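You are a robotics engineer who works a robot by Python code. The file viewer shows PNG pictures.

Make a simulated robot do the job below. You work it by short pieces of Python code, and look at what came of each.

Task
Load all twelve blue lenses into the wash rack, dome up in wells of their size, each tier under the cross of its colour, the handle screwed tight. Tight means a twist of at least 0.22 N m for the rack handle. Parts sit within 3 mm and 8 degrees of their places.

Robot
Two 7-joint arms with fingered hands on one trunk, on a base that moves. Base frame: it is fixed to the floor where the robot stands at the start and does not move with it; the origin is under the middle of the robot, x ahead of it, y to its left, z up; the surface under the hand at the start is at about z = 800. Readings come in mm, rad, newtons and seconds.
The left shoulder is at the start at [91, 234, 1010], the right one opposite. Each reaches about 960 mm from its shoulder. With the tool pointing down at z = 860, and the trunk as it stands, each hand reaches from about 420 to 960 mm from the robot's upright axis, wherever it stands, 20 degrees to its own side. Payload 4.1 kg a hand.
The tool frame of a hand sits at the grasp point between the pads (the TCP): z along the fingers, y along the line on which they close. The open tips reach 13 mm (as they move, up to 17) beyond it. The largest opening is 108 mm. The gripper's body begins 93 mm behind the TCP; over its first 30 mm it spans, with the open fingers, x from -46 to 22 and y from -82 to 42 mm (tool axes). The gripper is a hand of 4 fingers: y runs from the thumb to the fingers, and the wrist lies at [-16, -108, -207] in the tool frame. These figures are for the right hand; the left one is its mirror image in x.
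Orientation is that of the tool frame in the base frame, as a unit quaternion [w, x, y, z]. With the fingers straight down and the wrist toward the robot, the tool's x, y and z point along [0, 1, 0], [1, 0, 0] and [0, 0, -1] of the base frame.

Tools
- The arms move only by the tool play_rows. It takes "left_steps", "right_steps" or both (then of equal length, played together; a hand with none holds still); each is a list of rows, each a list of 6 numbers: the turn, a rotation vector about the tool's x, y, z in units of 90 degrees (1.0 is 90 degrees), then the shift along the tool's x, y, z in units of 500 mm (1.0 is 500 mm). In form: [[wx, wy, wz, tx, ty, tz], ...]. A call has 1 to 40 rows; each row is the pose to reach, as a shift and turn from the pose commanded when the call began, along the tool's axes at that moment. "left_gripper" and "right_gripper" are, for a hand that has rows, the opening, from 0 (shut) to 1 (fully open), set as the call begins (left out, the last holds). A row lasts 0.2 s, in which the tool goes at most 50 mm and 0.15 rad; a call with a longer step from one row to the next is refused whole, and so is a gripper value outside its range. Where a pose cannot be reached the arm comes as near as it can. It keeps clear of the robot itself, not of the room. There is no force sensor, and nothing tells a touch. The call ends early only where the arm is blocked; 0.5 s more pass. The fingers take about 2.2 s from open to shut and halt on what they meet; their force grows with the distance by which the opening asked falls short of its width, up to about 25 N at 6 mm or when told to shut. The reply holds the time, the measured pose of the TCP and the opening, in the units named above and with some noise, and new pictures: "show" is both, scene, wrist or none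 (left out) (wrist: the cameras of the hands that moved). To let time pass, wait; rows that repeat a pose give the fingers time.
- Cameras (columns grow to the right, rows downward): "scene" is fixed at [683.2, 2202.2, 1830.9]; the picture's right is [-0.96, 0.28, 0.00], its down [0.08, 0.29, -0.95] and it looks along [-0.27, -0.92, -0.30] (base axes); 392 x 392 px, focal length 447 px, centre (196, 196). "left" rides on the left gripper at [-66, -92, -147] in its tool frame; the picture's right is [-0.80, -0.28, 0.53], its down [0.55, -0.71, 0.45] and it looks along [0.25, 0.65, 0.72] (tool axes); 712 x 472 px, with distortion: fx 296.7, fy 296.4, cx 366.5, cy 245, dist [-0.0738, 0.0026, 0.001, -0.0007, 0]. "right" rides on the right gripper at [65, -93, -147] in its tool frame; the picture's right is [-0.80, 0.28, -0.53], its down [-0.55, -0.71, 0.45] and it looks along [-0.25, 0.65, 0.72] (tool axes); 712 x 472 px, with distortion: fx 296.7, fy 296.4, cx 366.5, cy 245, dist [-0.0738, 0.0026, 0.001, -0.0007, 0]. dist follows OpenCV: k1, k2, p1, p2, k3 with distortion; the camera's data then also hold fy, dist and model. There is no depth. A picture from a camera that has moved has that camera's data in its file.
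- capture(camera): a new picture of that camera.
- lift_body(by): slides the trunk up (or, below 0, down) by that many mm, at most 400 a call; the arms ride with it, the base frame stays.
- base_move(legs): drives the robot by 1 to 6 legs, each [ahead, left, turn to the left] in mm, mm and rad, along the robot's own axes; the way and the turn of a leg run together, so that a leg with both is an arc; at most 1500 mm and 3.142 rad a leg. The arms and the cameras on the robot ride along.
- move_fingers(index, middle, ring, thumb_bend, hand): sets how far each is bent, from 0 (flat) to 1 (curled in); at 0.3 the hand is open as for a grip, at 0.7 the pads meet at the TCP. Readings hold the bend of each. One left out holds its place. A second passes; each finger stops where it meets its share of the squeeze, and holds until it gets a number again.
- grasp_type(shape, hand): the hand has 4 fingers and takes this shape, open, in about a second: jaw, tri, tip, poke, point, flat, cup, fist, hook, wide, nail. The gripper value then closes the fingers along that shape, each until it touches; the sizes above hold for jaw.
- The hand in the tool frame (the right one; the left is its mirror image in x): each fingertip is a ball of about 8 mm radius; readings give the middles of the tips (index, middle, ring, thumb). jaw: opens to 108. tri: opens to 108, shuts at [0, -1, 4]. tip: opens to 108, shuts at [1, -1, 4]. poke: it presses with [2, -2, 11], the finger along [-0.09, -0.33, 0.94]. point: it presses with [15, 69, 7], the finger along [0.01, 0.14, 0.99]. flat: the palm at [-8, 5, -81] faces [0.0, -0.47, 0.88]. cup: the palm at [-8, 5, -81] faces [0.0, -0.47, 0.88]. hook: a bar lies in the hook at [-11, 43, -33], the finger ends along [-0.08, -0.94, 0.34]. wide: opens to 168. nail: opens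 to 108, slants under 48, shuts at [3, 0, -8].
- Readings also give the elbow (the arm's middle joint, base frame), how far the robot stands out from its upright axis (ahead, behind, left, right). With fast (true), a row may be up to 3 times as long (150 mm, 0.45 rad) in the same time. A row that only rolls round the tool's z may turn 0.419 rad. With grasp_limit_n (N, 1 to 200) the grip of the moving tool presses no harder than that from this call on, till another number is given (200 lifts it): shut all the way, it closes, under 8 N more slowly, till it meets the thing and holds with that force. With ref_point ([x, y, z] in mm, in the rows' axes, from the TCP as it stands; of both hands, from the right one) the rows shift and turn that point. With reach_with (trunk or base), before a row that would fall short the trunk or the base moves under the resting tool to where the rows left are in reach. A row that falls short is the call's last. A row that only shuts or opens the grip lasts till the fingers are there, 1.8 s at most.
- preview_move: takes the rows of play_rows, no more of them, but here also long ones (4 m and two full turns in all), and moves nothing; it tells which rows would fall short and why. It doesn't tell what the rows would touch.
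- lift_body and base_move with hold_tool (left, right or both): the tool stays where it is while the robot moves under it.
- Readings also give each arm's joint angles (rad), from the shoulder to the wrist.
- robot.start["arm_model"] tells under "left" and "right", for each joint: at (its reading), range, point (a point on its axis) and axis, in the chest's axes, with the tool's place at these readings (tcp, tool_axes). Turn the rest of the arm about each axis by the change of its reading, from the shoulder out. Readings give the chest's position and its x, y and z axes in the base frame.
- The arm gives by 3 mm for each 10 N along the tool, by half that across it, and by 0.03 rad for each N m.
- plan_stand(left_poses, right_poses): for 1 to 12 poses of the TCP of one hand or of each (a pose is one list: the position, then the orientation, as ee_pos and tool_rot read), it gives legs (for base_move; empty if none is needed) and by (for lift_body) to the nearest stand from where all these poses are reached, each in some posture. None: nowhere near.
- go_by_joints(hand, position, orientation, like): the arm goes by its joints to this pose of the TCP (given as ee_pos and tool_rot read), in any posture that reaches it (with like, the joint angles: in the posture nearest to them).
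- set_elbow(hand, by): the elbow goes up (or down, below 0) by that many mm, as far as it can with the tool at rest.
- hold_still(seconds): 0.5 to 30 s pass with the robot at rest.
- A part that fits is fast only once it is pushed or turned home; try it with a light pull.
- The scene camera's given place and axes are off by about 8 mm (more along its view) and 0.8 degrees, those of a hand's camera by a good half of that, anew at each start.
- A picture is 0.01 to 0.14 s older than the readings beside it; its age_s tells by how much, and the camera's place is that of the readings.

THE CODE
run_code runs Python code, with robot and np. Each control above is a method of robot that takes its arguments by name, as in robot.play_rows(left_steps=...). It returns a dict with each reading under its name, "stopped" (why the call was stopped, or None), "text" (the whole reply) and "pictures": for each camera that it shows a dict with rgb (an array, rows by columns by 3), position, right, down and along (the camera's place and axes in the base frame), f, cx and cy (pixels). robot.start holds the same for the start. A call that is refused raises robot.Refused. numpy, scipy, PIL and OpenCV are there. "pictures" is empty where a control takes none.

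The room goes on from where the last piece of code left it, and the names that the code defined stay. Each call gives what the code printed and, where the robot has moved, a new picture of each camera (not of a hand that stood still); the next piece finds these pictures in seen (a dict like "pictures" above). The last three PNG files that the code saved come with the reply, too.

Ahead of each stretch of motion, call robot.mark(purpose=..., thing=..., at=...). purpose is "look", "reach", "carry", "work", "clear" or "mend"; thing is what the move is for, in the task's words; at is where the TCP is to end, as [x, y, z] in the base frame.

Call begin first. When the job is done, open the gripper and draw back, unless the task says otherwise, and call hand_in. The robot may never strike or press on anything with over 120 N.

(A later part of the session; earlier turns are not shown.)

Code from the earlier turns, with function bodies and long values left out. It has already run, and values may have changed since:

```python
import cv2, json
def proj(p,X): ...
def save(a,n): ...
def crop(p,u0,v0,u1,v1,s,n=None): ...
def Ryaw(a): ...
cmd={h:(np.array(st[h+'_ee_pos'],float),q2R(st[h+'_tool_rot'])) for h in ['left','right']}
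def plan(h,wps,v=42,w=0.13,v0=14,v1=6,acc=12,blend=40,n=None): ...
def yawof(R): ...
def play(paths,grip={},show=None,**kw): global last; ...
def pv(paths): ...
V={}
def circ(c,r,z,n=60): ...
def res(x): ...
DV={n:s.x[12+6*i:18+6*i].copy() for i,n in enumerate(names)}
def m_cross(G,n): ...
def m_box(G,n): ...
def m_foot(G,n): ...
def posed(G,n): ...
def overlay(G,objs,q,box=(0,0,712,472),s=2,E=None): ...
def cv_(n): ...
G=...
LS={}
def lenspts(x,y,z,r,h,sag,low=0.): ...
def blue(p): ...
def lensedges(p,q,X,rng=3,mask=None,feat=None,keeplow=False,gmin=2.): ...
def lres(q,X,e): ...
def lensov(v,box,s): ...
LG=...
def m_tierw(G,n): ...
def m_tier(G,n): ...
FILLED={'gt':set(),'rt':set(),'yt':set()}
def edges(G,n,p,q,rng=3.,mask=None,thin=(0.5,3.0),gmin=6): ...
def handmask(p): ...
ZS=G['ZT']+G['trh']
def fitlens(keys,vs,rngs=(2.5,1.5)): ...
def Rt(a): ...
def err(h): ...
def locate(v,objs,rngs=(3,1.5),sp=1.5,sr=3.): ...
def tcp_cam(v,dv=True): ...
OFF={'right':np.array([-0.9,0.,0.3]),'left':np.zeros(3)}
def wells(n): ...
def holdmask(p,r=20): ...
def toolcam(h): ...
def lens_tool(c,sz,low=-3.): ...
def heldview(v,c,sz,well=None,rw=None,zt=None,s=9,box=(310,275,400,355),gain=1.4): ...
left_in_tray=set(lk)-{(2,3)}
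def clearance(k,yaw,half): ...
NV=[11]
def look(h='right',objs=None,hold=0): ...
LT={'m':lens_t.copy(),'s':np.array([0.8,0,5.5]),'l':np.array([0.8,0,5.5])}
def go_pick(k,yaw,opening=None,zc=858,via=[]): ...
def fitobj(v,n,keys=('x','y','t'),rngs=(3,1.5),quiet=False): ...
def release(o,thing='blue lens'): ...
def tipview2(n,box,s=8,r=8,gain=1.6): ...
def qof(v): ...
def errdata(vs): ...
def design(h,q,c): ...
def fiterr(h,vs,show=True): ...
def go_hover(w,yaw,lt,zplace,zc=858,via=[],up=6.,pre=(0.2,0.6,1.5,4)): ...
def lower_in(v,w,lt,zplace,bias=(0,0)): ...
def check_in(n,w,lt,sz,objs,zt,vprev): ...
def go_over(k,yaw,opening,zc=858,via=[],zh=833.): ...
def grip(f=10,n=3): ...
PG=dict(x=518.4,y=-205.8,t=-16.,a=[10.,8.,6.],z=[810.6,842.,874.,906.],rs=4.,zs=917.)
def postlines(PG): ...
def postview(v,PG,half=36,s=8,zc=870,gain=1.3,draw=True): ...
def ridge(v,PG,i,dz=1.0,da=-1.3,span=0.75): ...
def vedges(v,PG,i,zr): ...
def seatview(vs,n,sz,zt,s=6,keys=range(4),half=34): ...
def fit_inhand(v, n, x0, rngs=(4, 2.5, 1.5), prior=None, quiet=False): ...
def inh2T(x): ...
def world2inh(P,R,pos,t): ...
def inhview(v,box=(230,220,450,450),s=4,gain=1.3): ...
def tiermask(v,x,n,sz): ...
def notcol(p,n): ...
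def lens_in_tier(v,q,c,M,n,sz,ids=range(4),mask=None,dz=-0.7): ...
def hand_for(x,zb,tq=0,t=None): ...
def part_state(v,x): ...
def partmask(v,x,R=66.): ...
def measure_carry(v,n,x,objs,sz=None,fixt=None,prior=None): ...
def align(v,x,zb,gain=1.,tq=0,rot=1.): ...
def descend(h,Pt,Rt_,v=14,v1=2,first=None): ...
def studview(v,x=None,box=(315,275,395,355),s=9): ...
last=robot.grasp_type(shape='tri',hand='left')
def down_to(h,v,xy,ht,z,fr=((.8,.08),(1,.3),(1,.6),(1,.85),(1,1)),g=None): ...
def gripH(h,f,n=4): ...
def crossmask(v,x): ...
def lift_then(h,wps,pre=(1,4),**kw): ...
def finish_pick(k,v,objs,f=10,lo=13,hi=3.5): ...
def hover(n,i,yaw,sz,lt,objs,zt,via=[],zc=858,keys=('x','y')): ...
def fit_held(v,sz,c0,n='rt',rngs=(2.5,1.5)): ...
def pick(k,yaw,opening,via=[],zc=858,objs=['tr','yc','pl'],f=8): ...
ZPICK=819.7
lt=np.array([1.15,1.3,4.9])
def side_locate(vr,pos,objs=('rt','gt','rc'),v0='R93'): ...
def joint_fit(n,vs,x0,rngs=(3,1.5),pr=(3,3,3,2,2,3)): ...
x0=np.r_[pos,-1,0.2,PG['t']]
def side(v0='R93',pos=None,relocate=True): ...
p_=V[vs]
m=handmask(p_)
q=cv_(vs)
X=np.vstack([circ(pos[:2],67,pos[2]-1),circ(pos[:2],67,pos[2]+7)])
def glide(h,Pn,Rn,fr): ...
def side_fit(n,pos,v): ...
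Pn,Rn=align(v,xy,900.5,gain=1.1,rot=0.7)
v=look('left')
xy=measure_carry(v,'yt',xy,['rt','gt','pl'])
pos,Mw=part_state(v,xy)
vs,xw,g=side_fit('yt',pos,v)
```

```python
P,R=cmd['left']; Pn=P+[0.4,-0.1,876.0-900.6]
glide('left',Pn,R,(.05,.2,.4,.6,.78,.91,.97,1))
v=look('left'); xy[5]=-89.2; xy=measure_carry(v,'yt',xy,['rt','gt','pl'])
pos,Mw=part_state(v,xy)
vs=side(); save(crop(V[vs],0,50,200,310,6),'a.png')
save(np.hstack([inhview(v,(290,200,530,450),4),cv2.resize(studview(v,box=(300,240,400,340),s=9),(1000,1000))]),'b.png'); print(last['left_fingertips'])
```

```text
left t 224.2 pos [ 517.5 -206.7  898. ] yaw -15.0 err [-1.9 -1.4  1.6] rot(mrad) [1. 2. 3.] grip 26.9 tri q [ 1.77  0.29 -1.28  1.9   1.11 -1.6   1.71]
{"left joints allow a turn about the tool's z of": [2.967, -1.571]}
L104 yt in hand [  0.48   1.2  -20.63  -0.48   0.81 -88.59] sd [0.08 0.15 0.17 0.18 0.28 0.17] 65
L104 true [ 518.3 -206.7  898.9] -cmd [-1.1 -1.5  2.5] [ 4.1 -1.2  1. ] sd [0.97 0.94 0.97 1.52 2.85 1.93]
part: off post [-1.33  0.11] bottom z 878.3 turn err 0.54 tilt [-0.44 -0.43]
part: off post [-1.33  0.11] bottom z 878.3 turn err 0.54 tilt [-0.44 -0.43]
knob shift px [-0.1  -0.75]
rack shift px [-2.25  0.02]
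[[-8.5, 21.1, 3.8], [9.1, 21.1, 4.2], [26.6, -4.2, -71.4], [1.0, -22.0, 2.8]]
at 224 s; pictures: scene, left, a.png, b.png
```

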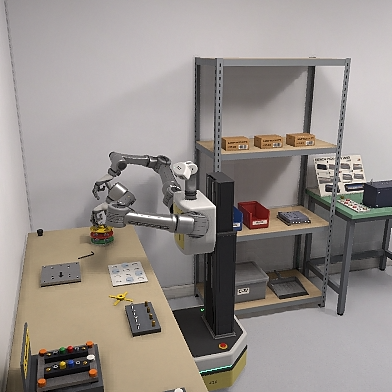

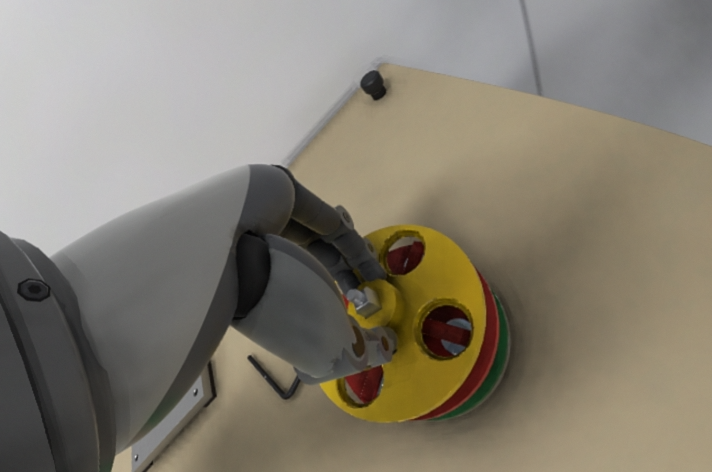

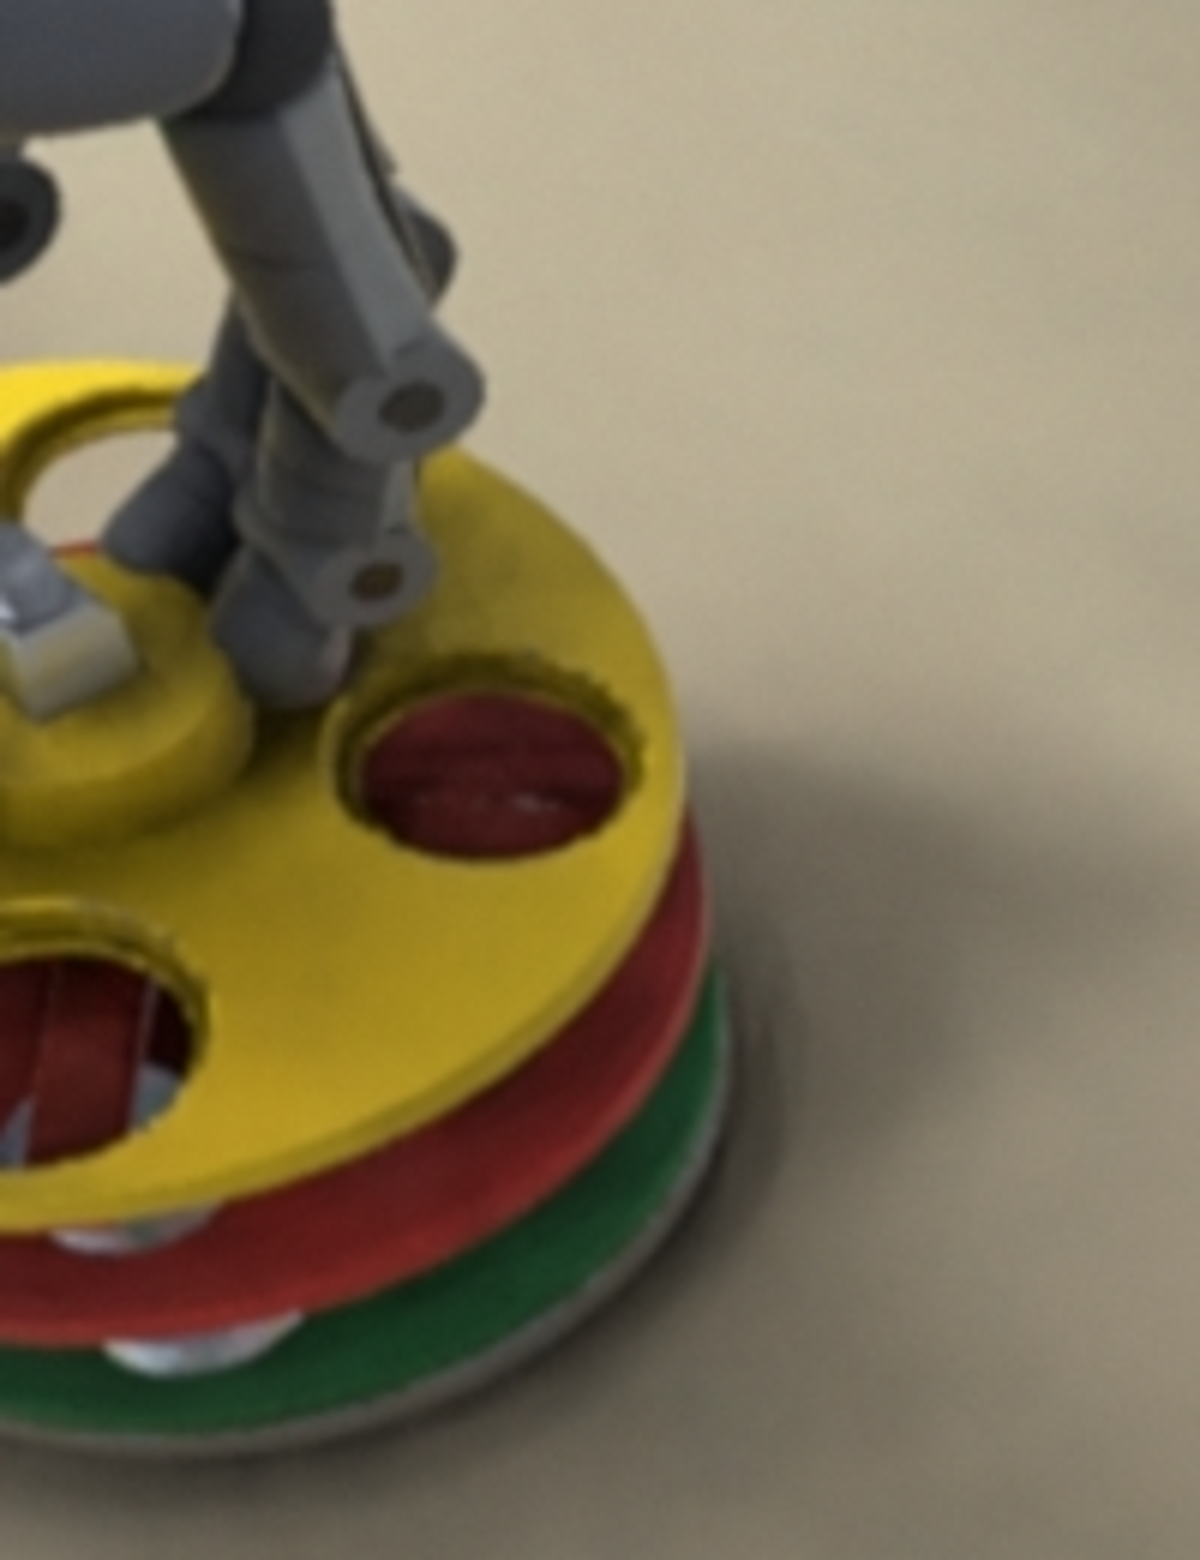

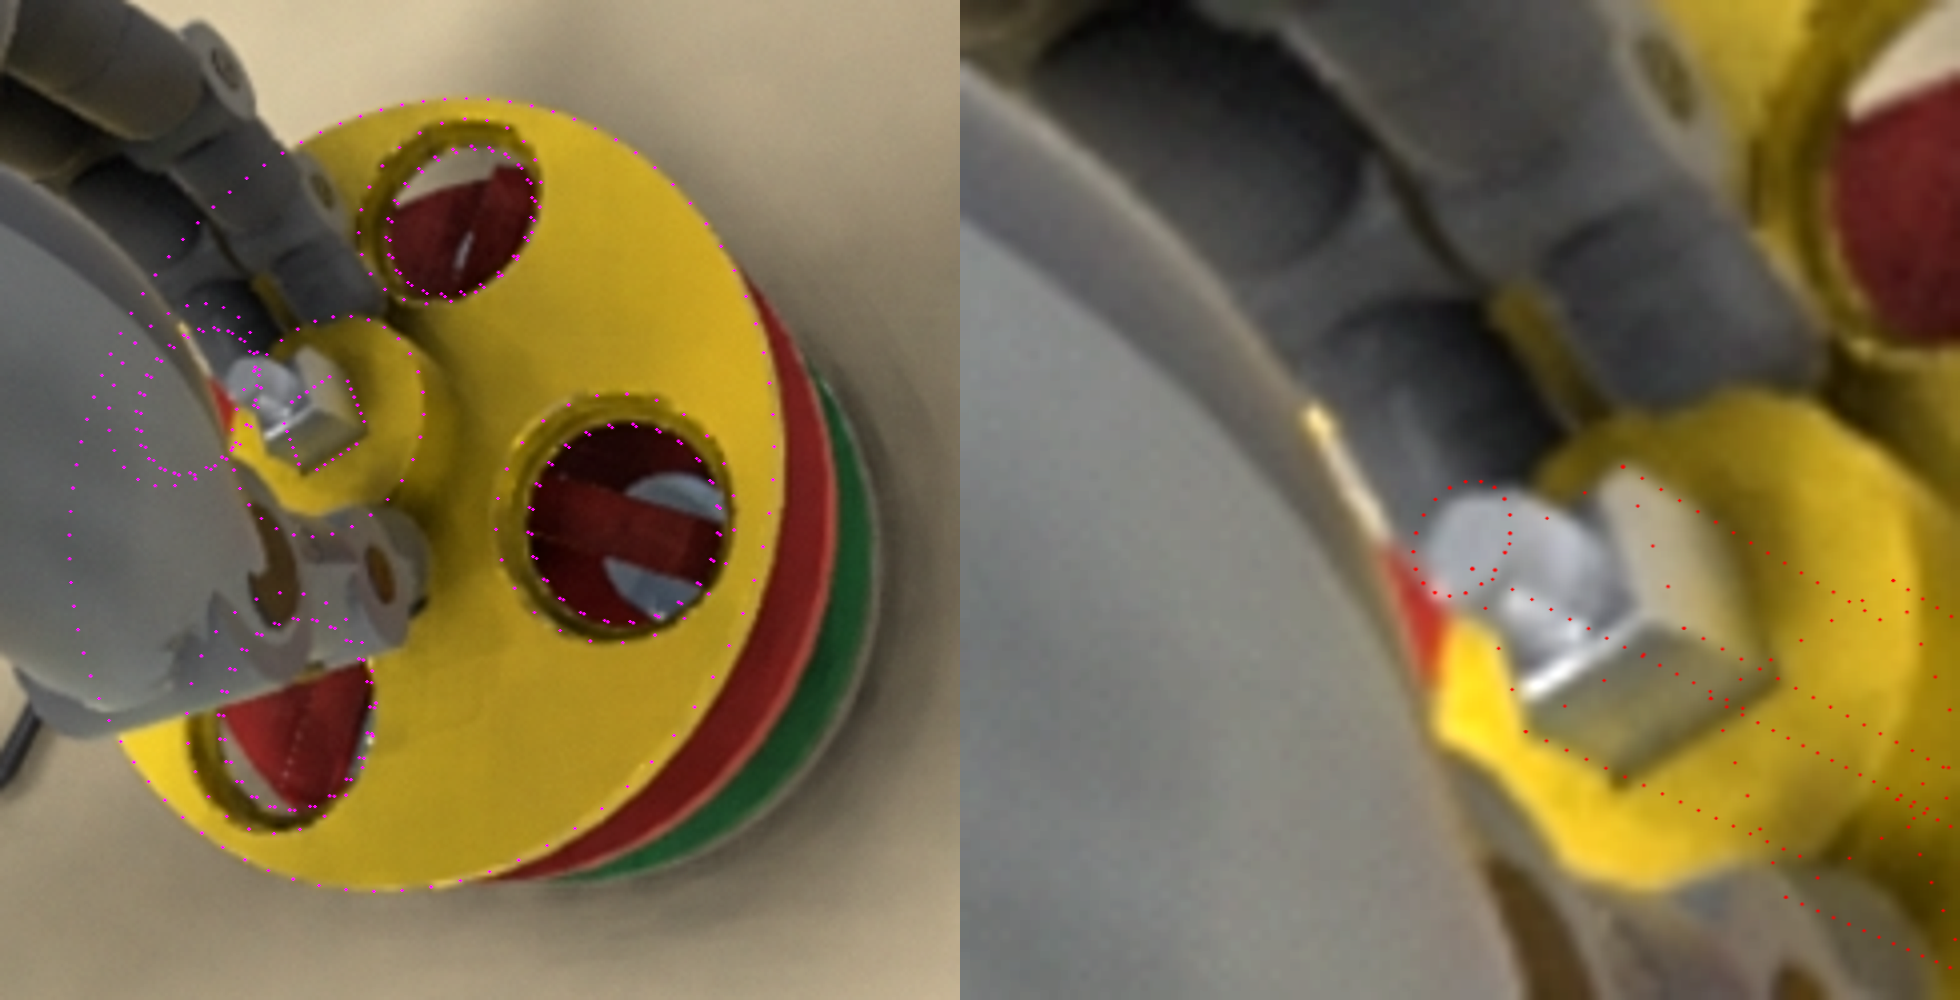

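```python
P,R=cmd['left']
robot.mark(purpose='clear',thing='yellow tier',at=[560.,590.,930.])
play({'left':[(P+[0.3,0,0.8],R)]*2},grip={'left':0.42}); print(last['left_fingertips'])
G.update(yt_x=PG['x'],yt_y=PG['y'],yt_z=876.8,yt_t=PG['t'],yt_rx=0.,yt_ry=0.)
v=look('left',objs=['yt','pl'])
vs=side(); DV[vs]=DV['S99'].copy()
save(overlay(G,['yt','rt'],cv_(vs),(0,50,200,310),6),'a.png')
save(overlay(G,['yt','rt','gt'],cv_(v),(290,200,540,450),5),'b.png')
for k,u in V.items():
    if k[0]=='R' and 'cmd' in u and u['cmd'][0][1]>100 and u['cmd'][0][2]<825: print(k,u['cmd'][0].round(0),round(yawof(u['cmd'][1])))
print(LT,LG,ZPICK,FILLED)
```

```text
left t 225.8 pos [ 517.9 -207.2  898.5] yaw -15.0 err [-1.8 -1.9  1.3] rot(mrad) [1. 2. 3.] grip 45.5 tri q [ 1.77  0.29 -1.28  1.91  1.11 -1.61  1.71]
{"left joints allow a turn about the tool's z of": [2.967, -1.571]}
[[-9.6, 30.9, 4.0], [9.7, 30.8, 4.4], [26.9, -6.4, -59.7], [3.1, -31.0, 2.9]]
L106 true [ 519.5 -206.2  898.2] -cmd [-0.2 -0.9  1. ] [6.1 0.3 4.1] sd [0.14 0.07 0.2 ]
knob shift px [-0.09 -0.71]
rack shift px [-2.14 -0.01]
R5 [389. 149. 817.] 40
R6 [388. 149. 820.] 40
R11 [441. 201. 820.] 48
R12 [441. 201. 820.] 48
R16 [387. 304. 820.] 52
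R17 [387. 304. 820.] 52
R19 [490. 253. 819.] -22
R20 [494. 252. 819.] -22
R21 [494. 252. 819.] -22
R25 [388. 303. 819.] 52
R26 [388. 303. 819.] 52
R55 [493. 149. 817.] 30
R56 [493. 149. 817.] 30
R61 [440. 251. 818.] 30
R62 [440. 251. 818.] 30
R67 [492. 304. 818.] 25
R68 [492. 304. 818.] 25
R73 [388. 200. 818.] -15
R74 [388. 200. 818.] -15
{'m': array([1. , 0.1, 5.2]), 's': array([1.1, 0.3, 5. ]), 'l': array([0.8, 0. , 5.5])} {'s': [10.687708082626376, 9.537479954728596, 3.0], 'm': [13.711514026140033, 9.434315248209723, 3.0], 'l': [16.815793134012004, 9.410085628690904, 3.0]} 819.7 {'gt': {0, 1, 2, 3}, 'rt': {0, 1, 2, 3}, 'yt': set()}
at 226 s; pictures: scene, left, a.png, b.png
```

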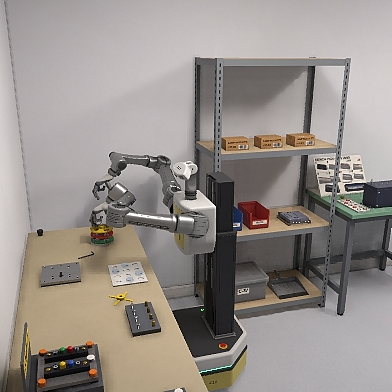

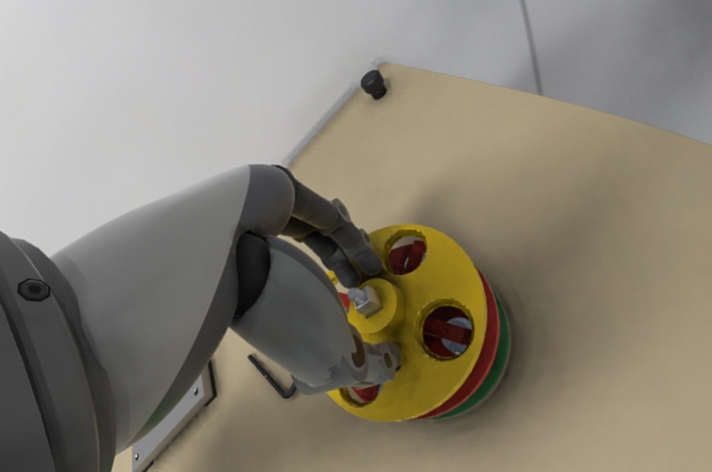

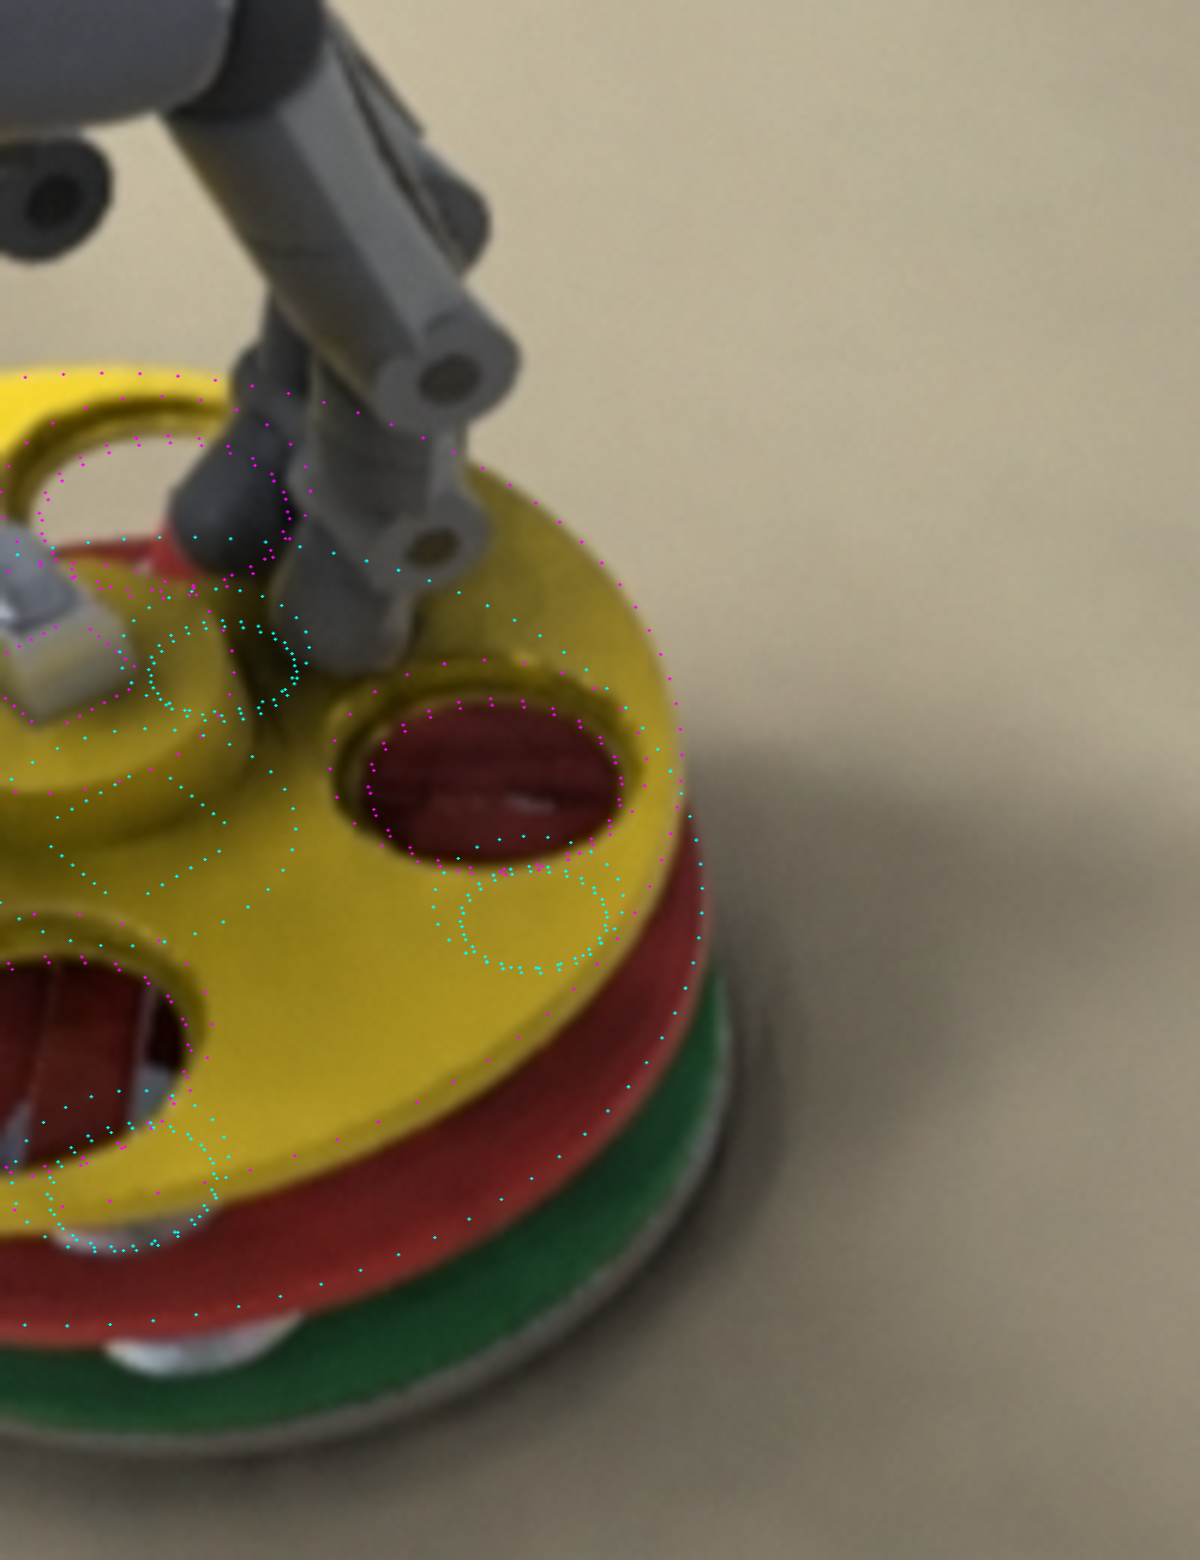

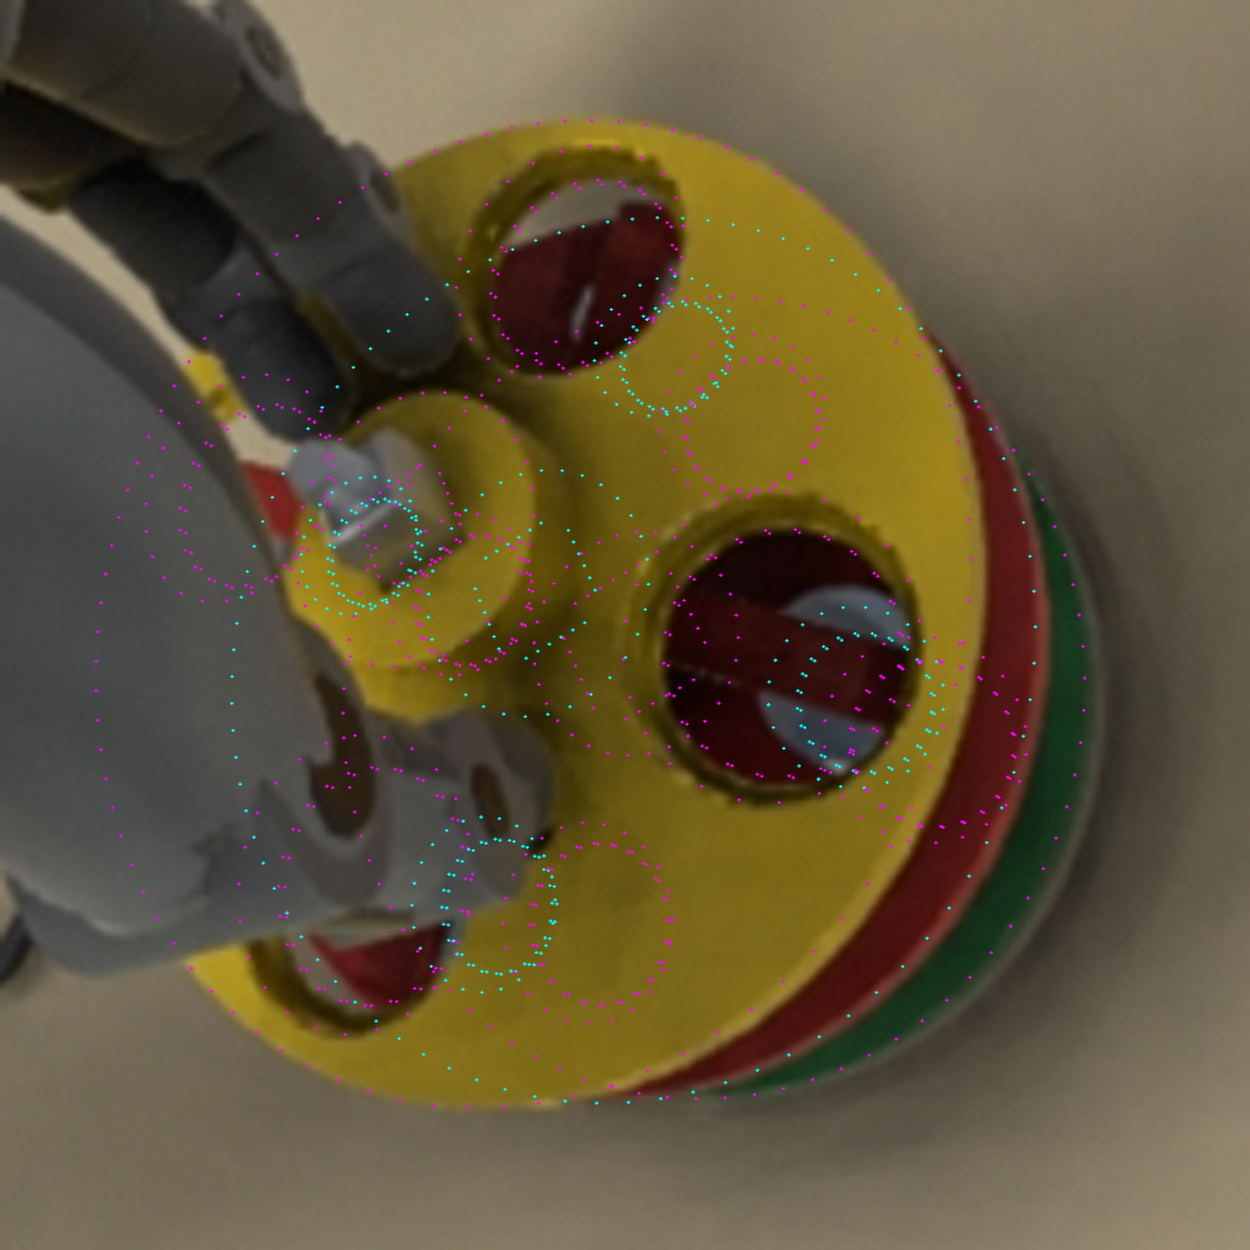

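```python
P,R=cmd['left']
pl_=plan('left',[(np.r_[P[:2],975],R),(np.array([560,590,930.]),Ryaw(12))],v=46,v0=3,v1=4,acc=8,blend=25)
k=(1,3); yaw=12; R=Ryaw(yaw); OFF['right']=np.array([-1.,0.3,1.2])
Pg=np.r_[LS[k][:2]-(R@LT['l'])[:2],833]-OFF['right']
pr=plan('right',[(np.array([465,-110,975.]),Ryaw(2)),(np.r_[Pg[:2],872],R),(Pg,R)],v=44,v0=5,v1=2,acc=8,blend=[80,25])
lag=8; pr=[cmd['right']]*lag+pr
print(len(pl_),len(pr))
for i in range(0,max(len(pl_),len(pr)),2): print(i,pl_[min(i,len(pl_)-1)][0].round(0),pr[min(i,len(pr)-1)][0].round(0))
robot.mark(purpose='reach',thing='blue lens',at=[439.,149.,820.])
assert pv({'right':pr,'left':pl_}); play({'right':pr,'left':pl_},grip={'right':0.41})
TO=['tr','yc','pl']
v=look(objs=TO); fitlens([k],[v]); print(last['right_fingertips'])
img=overlay(G,TO,cv_(v),(150,100,550,450),4); q=cv_(v)
for kk in left_in_tray:
    for u in (proj(q,lenspts(*LS[kk][:2],ZS,*LG['l'])[0:72:2])-(150,100)+.5)*4-.5: cv2.circle(img,tuple(np.round(u*16).astype(int)),16,(255,0,0),-1,cv2.LINE_AA,4)
save(img,'a.png')
```

```text
25 29
0 [ 520. -205.  904.] [ 480. -455.  985.]
2 [ 520. -205.  939.] [ 480. -455.  985.]
4 [ 522. -164.  973.] [ 480. -455.  985.]
6 [526. -75. 968.] [ 480. -455.  985.]
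8 [531.  15. 963.] [ 480. -446.  985.]
10 [535. 105. 957.] [ 478. -406.  984.]
12 [540. 195. 952.] [ 475. -334.  982.]
14 [545. 286. 947.] [ 471. -247.  979.]
16 [549. 376. 942.] [ 467. -160.  975.]
18 [553. 461. 937.] [461. -75. 959.]
20 [557. 525. 934.] [454.   7. 928.]
22 [559. 567. 931.] [447.  80. 899.]
24 [560. 590. 930.] [442. 134. 877.]
26 [560. 590. 930.] [440. 148. 846.]
28 [560. 590. 930.] [440. 148. 832.]
29 rows OK
right t 232.8 pos [438.7 146.9 831.3] yaw 11.8 err [-1.7 -1.3 -0.5] rot(mrad) [-2.  1. -4.] grip 44.8 tri q [ 2.06  0.37 -1.56  1.9  -1.84  1.28 -1.28]
left t 232.8 pos [558.1 588.8 929.1] yaw 12.3 err [-1.9 -1.2 -0.9] rot(mrad) [-4.  1.  6.] grip 45.5 tri q [ 1.08  1.92 -1.04  1.94  1.51 -0.96  0.67]
{"left joints allow a turn about the tool's z of": [1.92, -2.967], "right joints allow a turn about the tool's z of": [6.109, -1.222]}
R108 true [438.7 147.8 831.6] -cmd [-1.8 -0.4 -0.2] [ 0.4  2.6 -4.2] sd [0.1  0.1  0.14]
(1, 3) l [439.4 149.1] 32 0.16
[[9.9, 30.0, 3.6], [-8.9, 30.3, 4.6], [-27.6, -7.7, -60.2], [-3.3, -30.5, 2.2]]
at 233 s; pictures: scene, right, left, a.png
```

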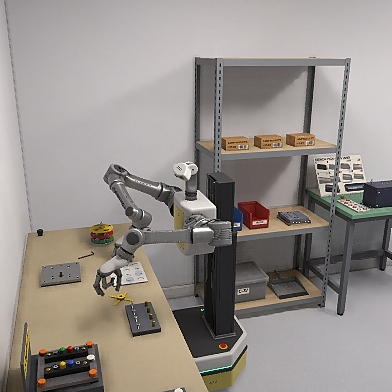

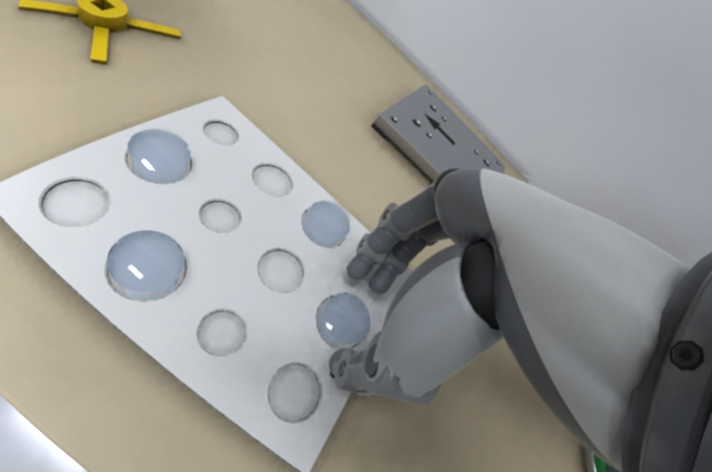

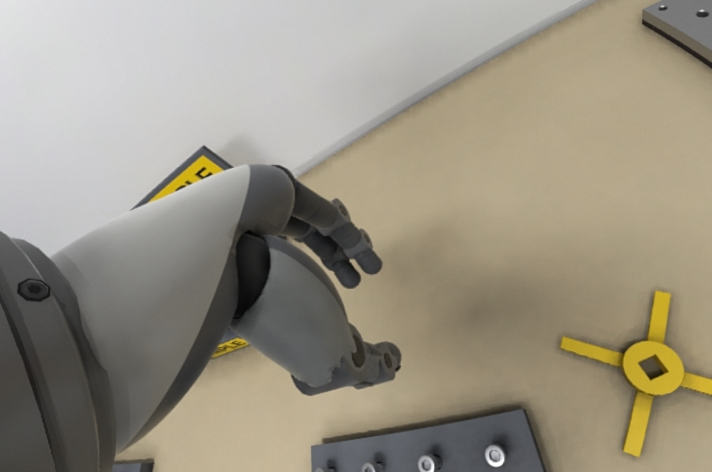

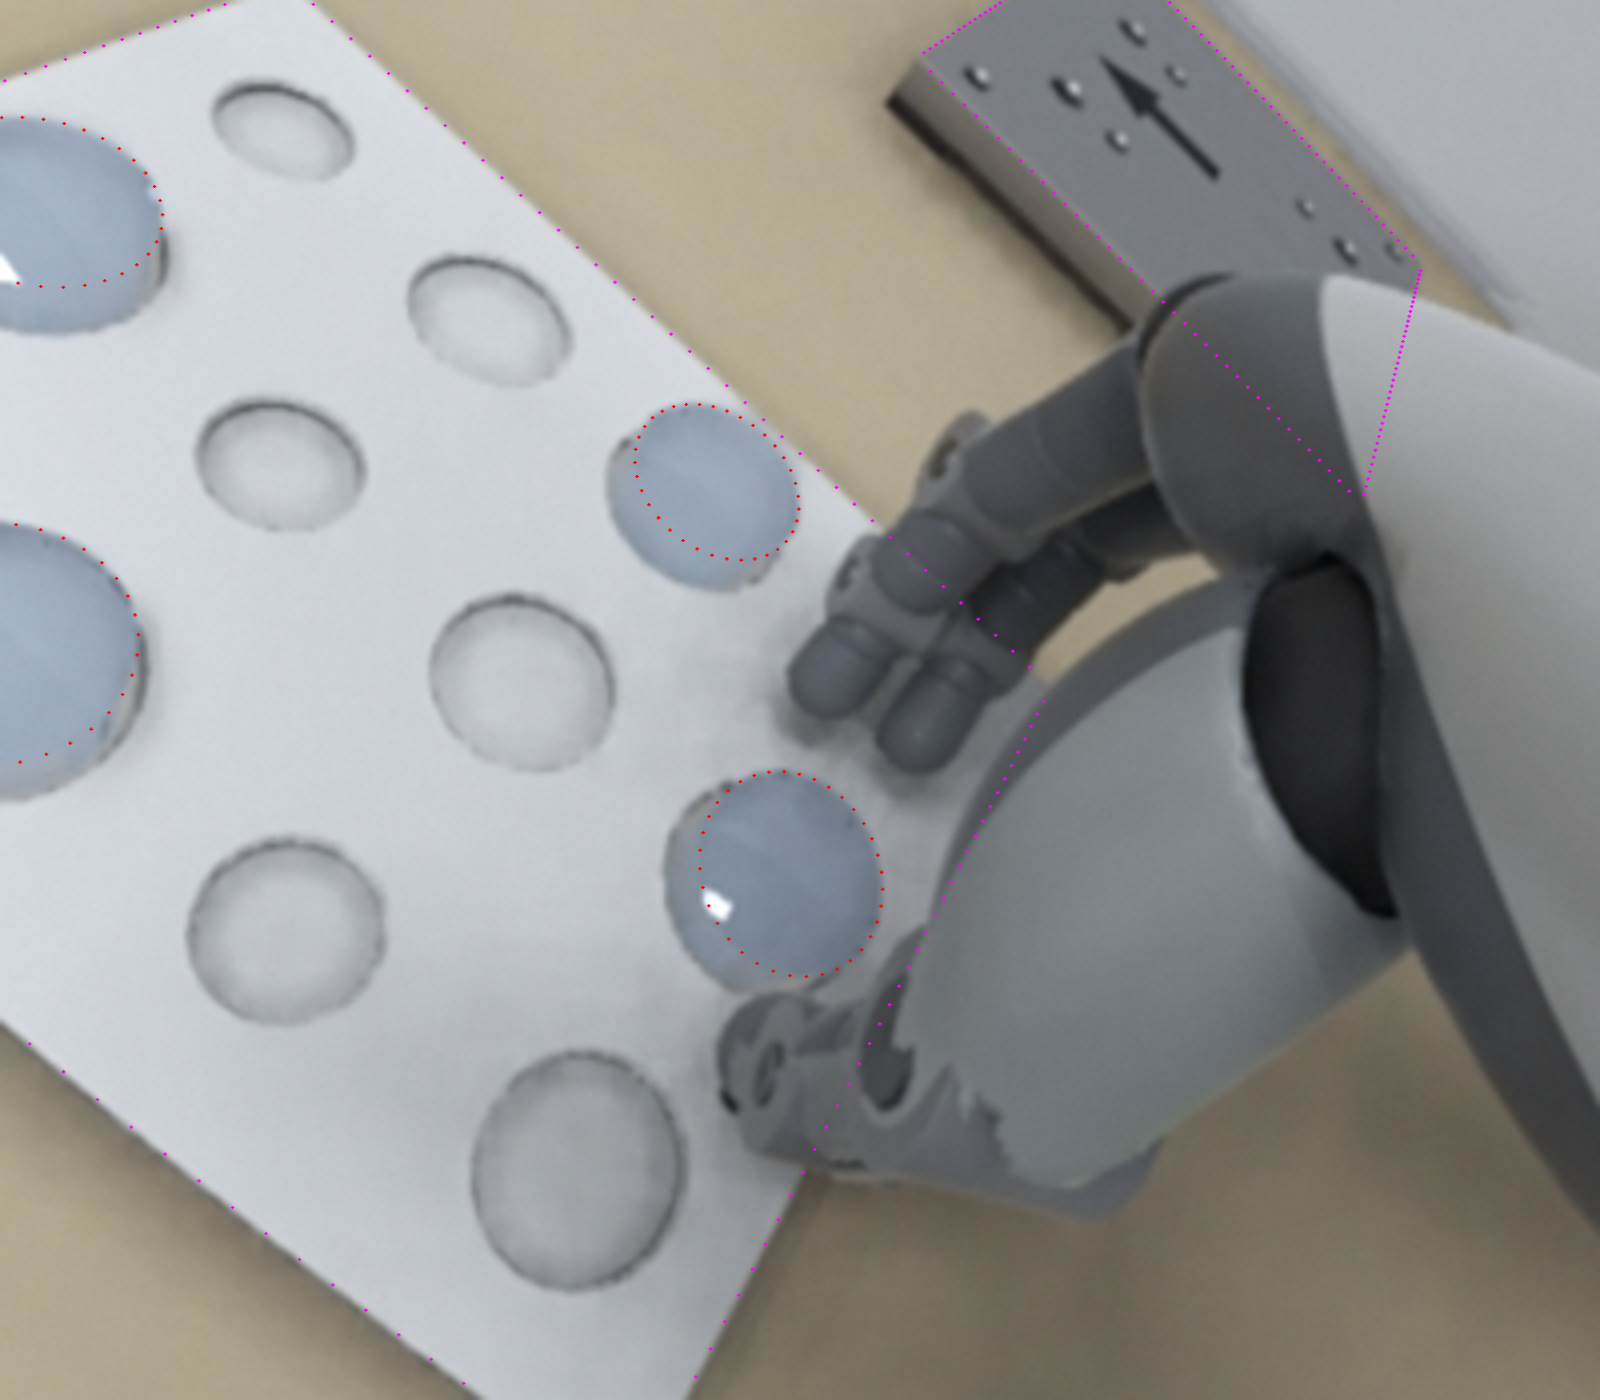

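```python
ZPICK=819.9
v0,v1,lt=finish_pick(k,v,TO,f=10); print(lt)
```

```text
corr [0.9 0.5 0. ] -11.7
right t 234.2 pos [439.8 148.5 821.3] yaw 11.8 err [-1.4 -0.2  1.2] rot(mrad) [-2.  1. -4.] grip 44.8 tri q [ 2.05  0.36 -1.57  1.89 -1.86  1.28 -1.27]
{"right joints allow a turn about the tool's z of": [5.934, -1.222]}
R109 true [440.4 149.2 821.5] -cmd [-0.8  0.5  1.5] [ 0.3  2.5 -4.3] sd [0.09 0.09 0.12]
lens in tool [ 0.1 -0.9  6.5] [[9.9, 30.0, 3.6], [-8.9, 30.3, 4.6], [-27.6, -7.7, -60.2], [-3.3, -30.5, 2.2]]
Traceback (most recent call last):
  File "code106", line 2, in <module>
    v0,v1,lt=finish_pick(k,v,TO,f=10); print(lt)
             ~~~~~~~~~~~^^^^^^^^^^^^^
  File "code67", line 8, in finish_pick
    assert np.linalg.norm(c[:2]-LT[sz][:2])<2.5 and p['Pt'][2]<821.1, 'check'
           ^^^^^^^^^^^^^^^^^^^^^^^^^^^^^^^^^^^^^^^^^^^^^^^^^^^^^^^^^
AssertionError: check
at 234 s; pictures: scene, right
```

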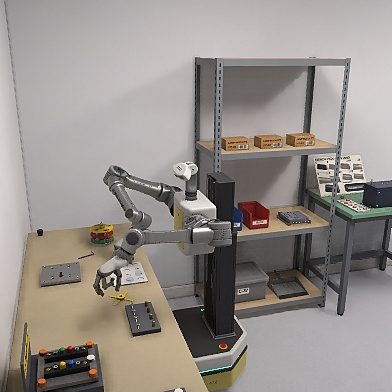

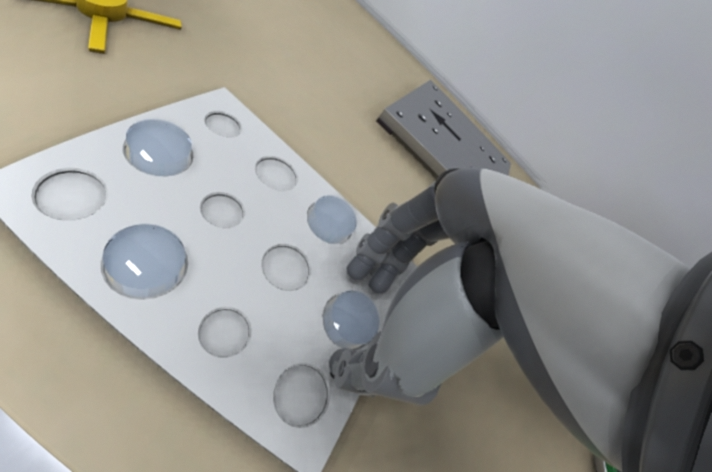

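```python
def close_on(k,objs,f=10,lo=13,hi=3.5,vprev=None):
    sz=LS[k][2]; grip(f,3)
    if last['right_grip_width']>2*LG[sz][0]-4.6:
        print('more time'); play({'right':[cmd['right']]*2}); print(last['right_fingertips'])
    v1=look(objs=objs); left_in_tray.discard(k)
    lt=np.r_[LT[sz][:2],V[v1]['Pt'][2]-ZS-LG[sz][1]]
    c=(np.r_[LS[k][:2],ZS+LG[sz][1]]-V[v1]['Pt'])@V[v1]['Rt']; print('lens in tool (world)',c.round(2))
    lt2=fit_held(v1,sz,lt,'tr')
    save(np.hstack([heldview(v1,lt,sz),heldview(v1,lt2,sz)]),'a.png')
    assert 2*LG[sz][0]-lo<last['right_grip_width']<2*LG[sz][0]-hi,'grip?'
    return v1,lt
P,R=cmd['right']; play({'right':[(P+[-0.6,-0.4,-1.5],R)]})
v1,lt=close_on(k,TO); print(lt)
```

```text
right t 234.6 pos [440.7 149.6 820.3] yaw 11.8 err [0.1 1.3 1.7] rot(mrad) [-2.  1. -4.] grip 44.8 tri q [ 2.05  0.35 -1.57  1.89 -1.86  1.28 -1.27]
{"right joints allow a turn about the tool's z of": [5.934, -1.222]}
right t 236.5 pos [440.7 149.6 820.4] yaw 11.8 err [0.1 1.3 1.8] rot(mrad) [-3.  3. -4.] grip 25.1 tri q [ 2.05  0.35 -1.57  1.89 -1.86  1.28 -1.27]
{"right joints allow a turn about the tool's z of": [5.934, -1.222]}
[[10.0, 18.7, 4.3], [-9.1, 20.2, 4.5], [-27.0, -7.1, -67.8], [-0.5, -22.4, 2.8]]
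R110 true [440.2 149.4 820.6] -cmd [-0.4  1.1  2.1] [ 0.5  2.8 -4.5] sd [0.09 0.09 0.12]
lens in tool (world) [-0.11 -0.85  5.56]
R110 held [-0.12  0.09  5.56] 15 0.24
[0.8        0.         5.56109211]
at 237 s; pictures: scene, right, a.png
```

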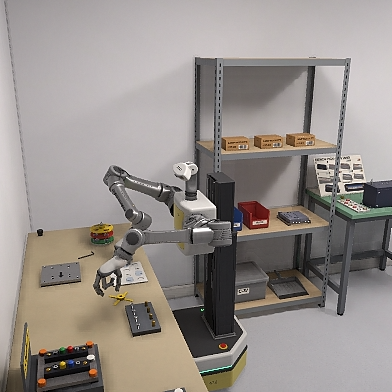

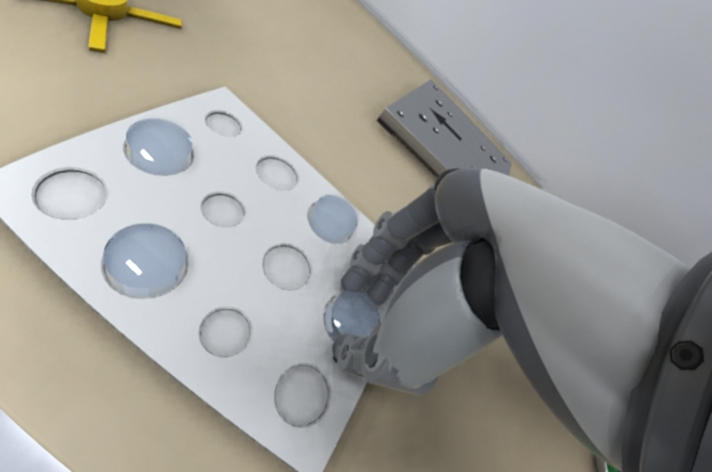

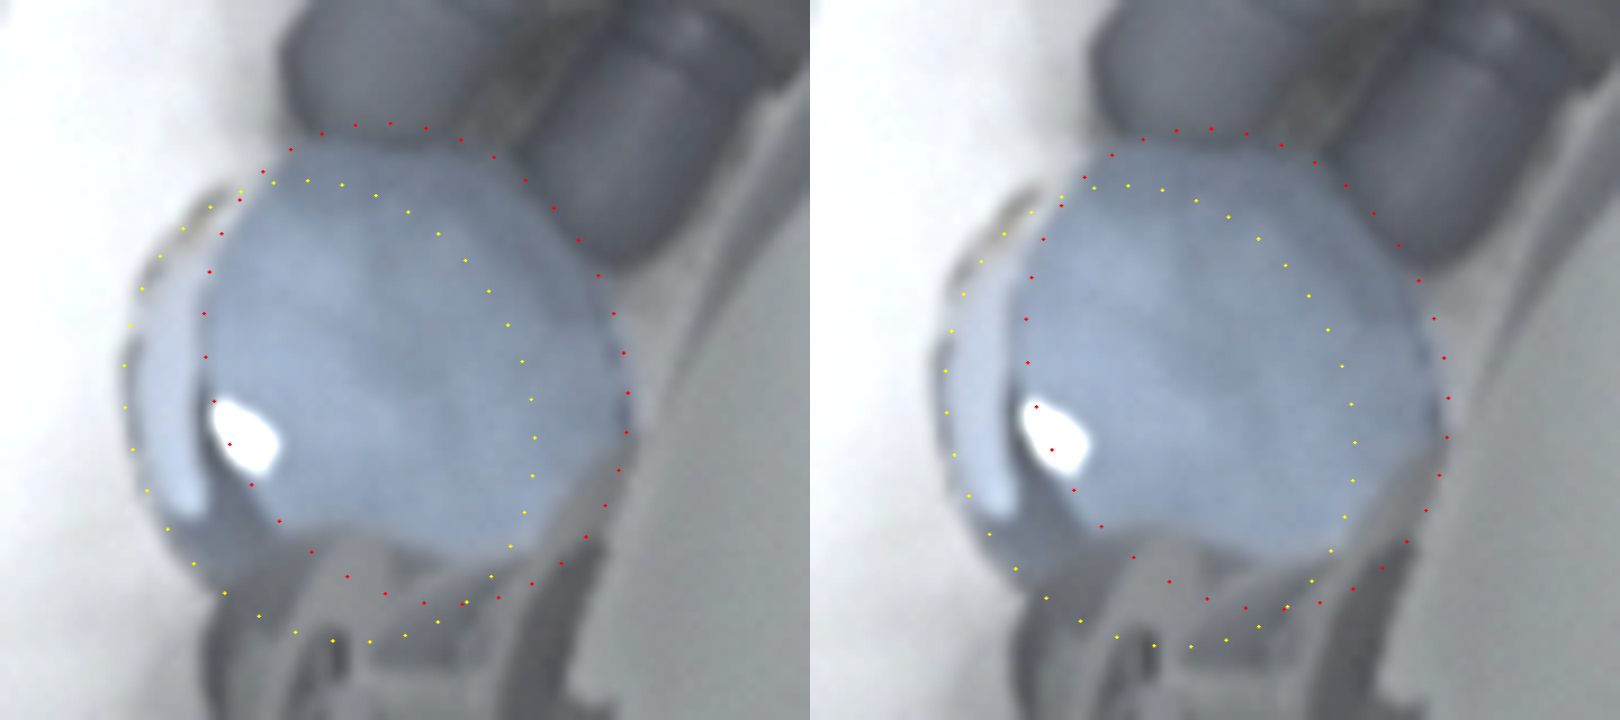

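```python
P,R=cmd['right']
robot.mark(purpose='carry',thing='blue lens',at=[482.3,-227.3,897.])
play({'right':[(P+[0,0,z],R) for z in(0.3,1,2.5,6,12)]}); print(last['right_fingertips'])
v2=look(objs=TO,hold=21); lt=np.array([0.5,-0.3,5.56]); lt2=fit_held(v2,'l',lt,'tr')
save(np.hstack([heldview(v1,lt,'l'),heldview(v2,lt,'l')]),'a.png')
```

```text
right t 238.0 pos [438.7 148.6 831.5] yaw 11.8 err [-1.9  0.3  0.9] rot(mrad) [-2.  1. -4.] grip 25.1 tri q [ 2.06  0.37 -1.56  1.89 -1.84  1.28 -1.29]
{"right joints allow a turn about the tool's z of": [6.109, -1.222]}
[[10.0, 18.7, 4.3], [-9.1, 20.2, 4.5], [-27.6, -4.1, -70.9], [-0.5, -22.4, 2.8]]
R111 true [439.  149.  831.8] -cmd [-1.6  0.8  1.3] [ 0.4  3.1 -4.6] sd [0.1  0.11 0.15]
R111 held [ 0.21 -1.08  5.56] 13 0.24
at 238 s; pictures: scene, right, a.png
```

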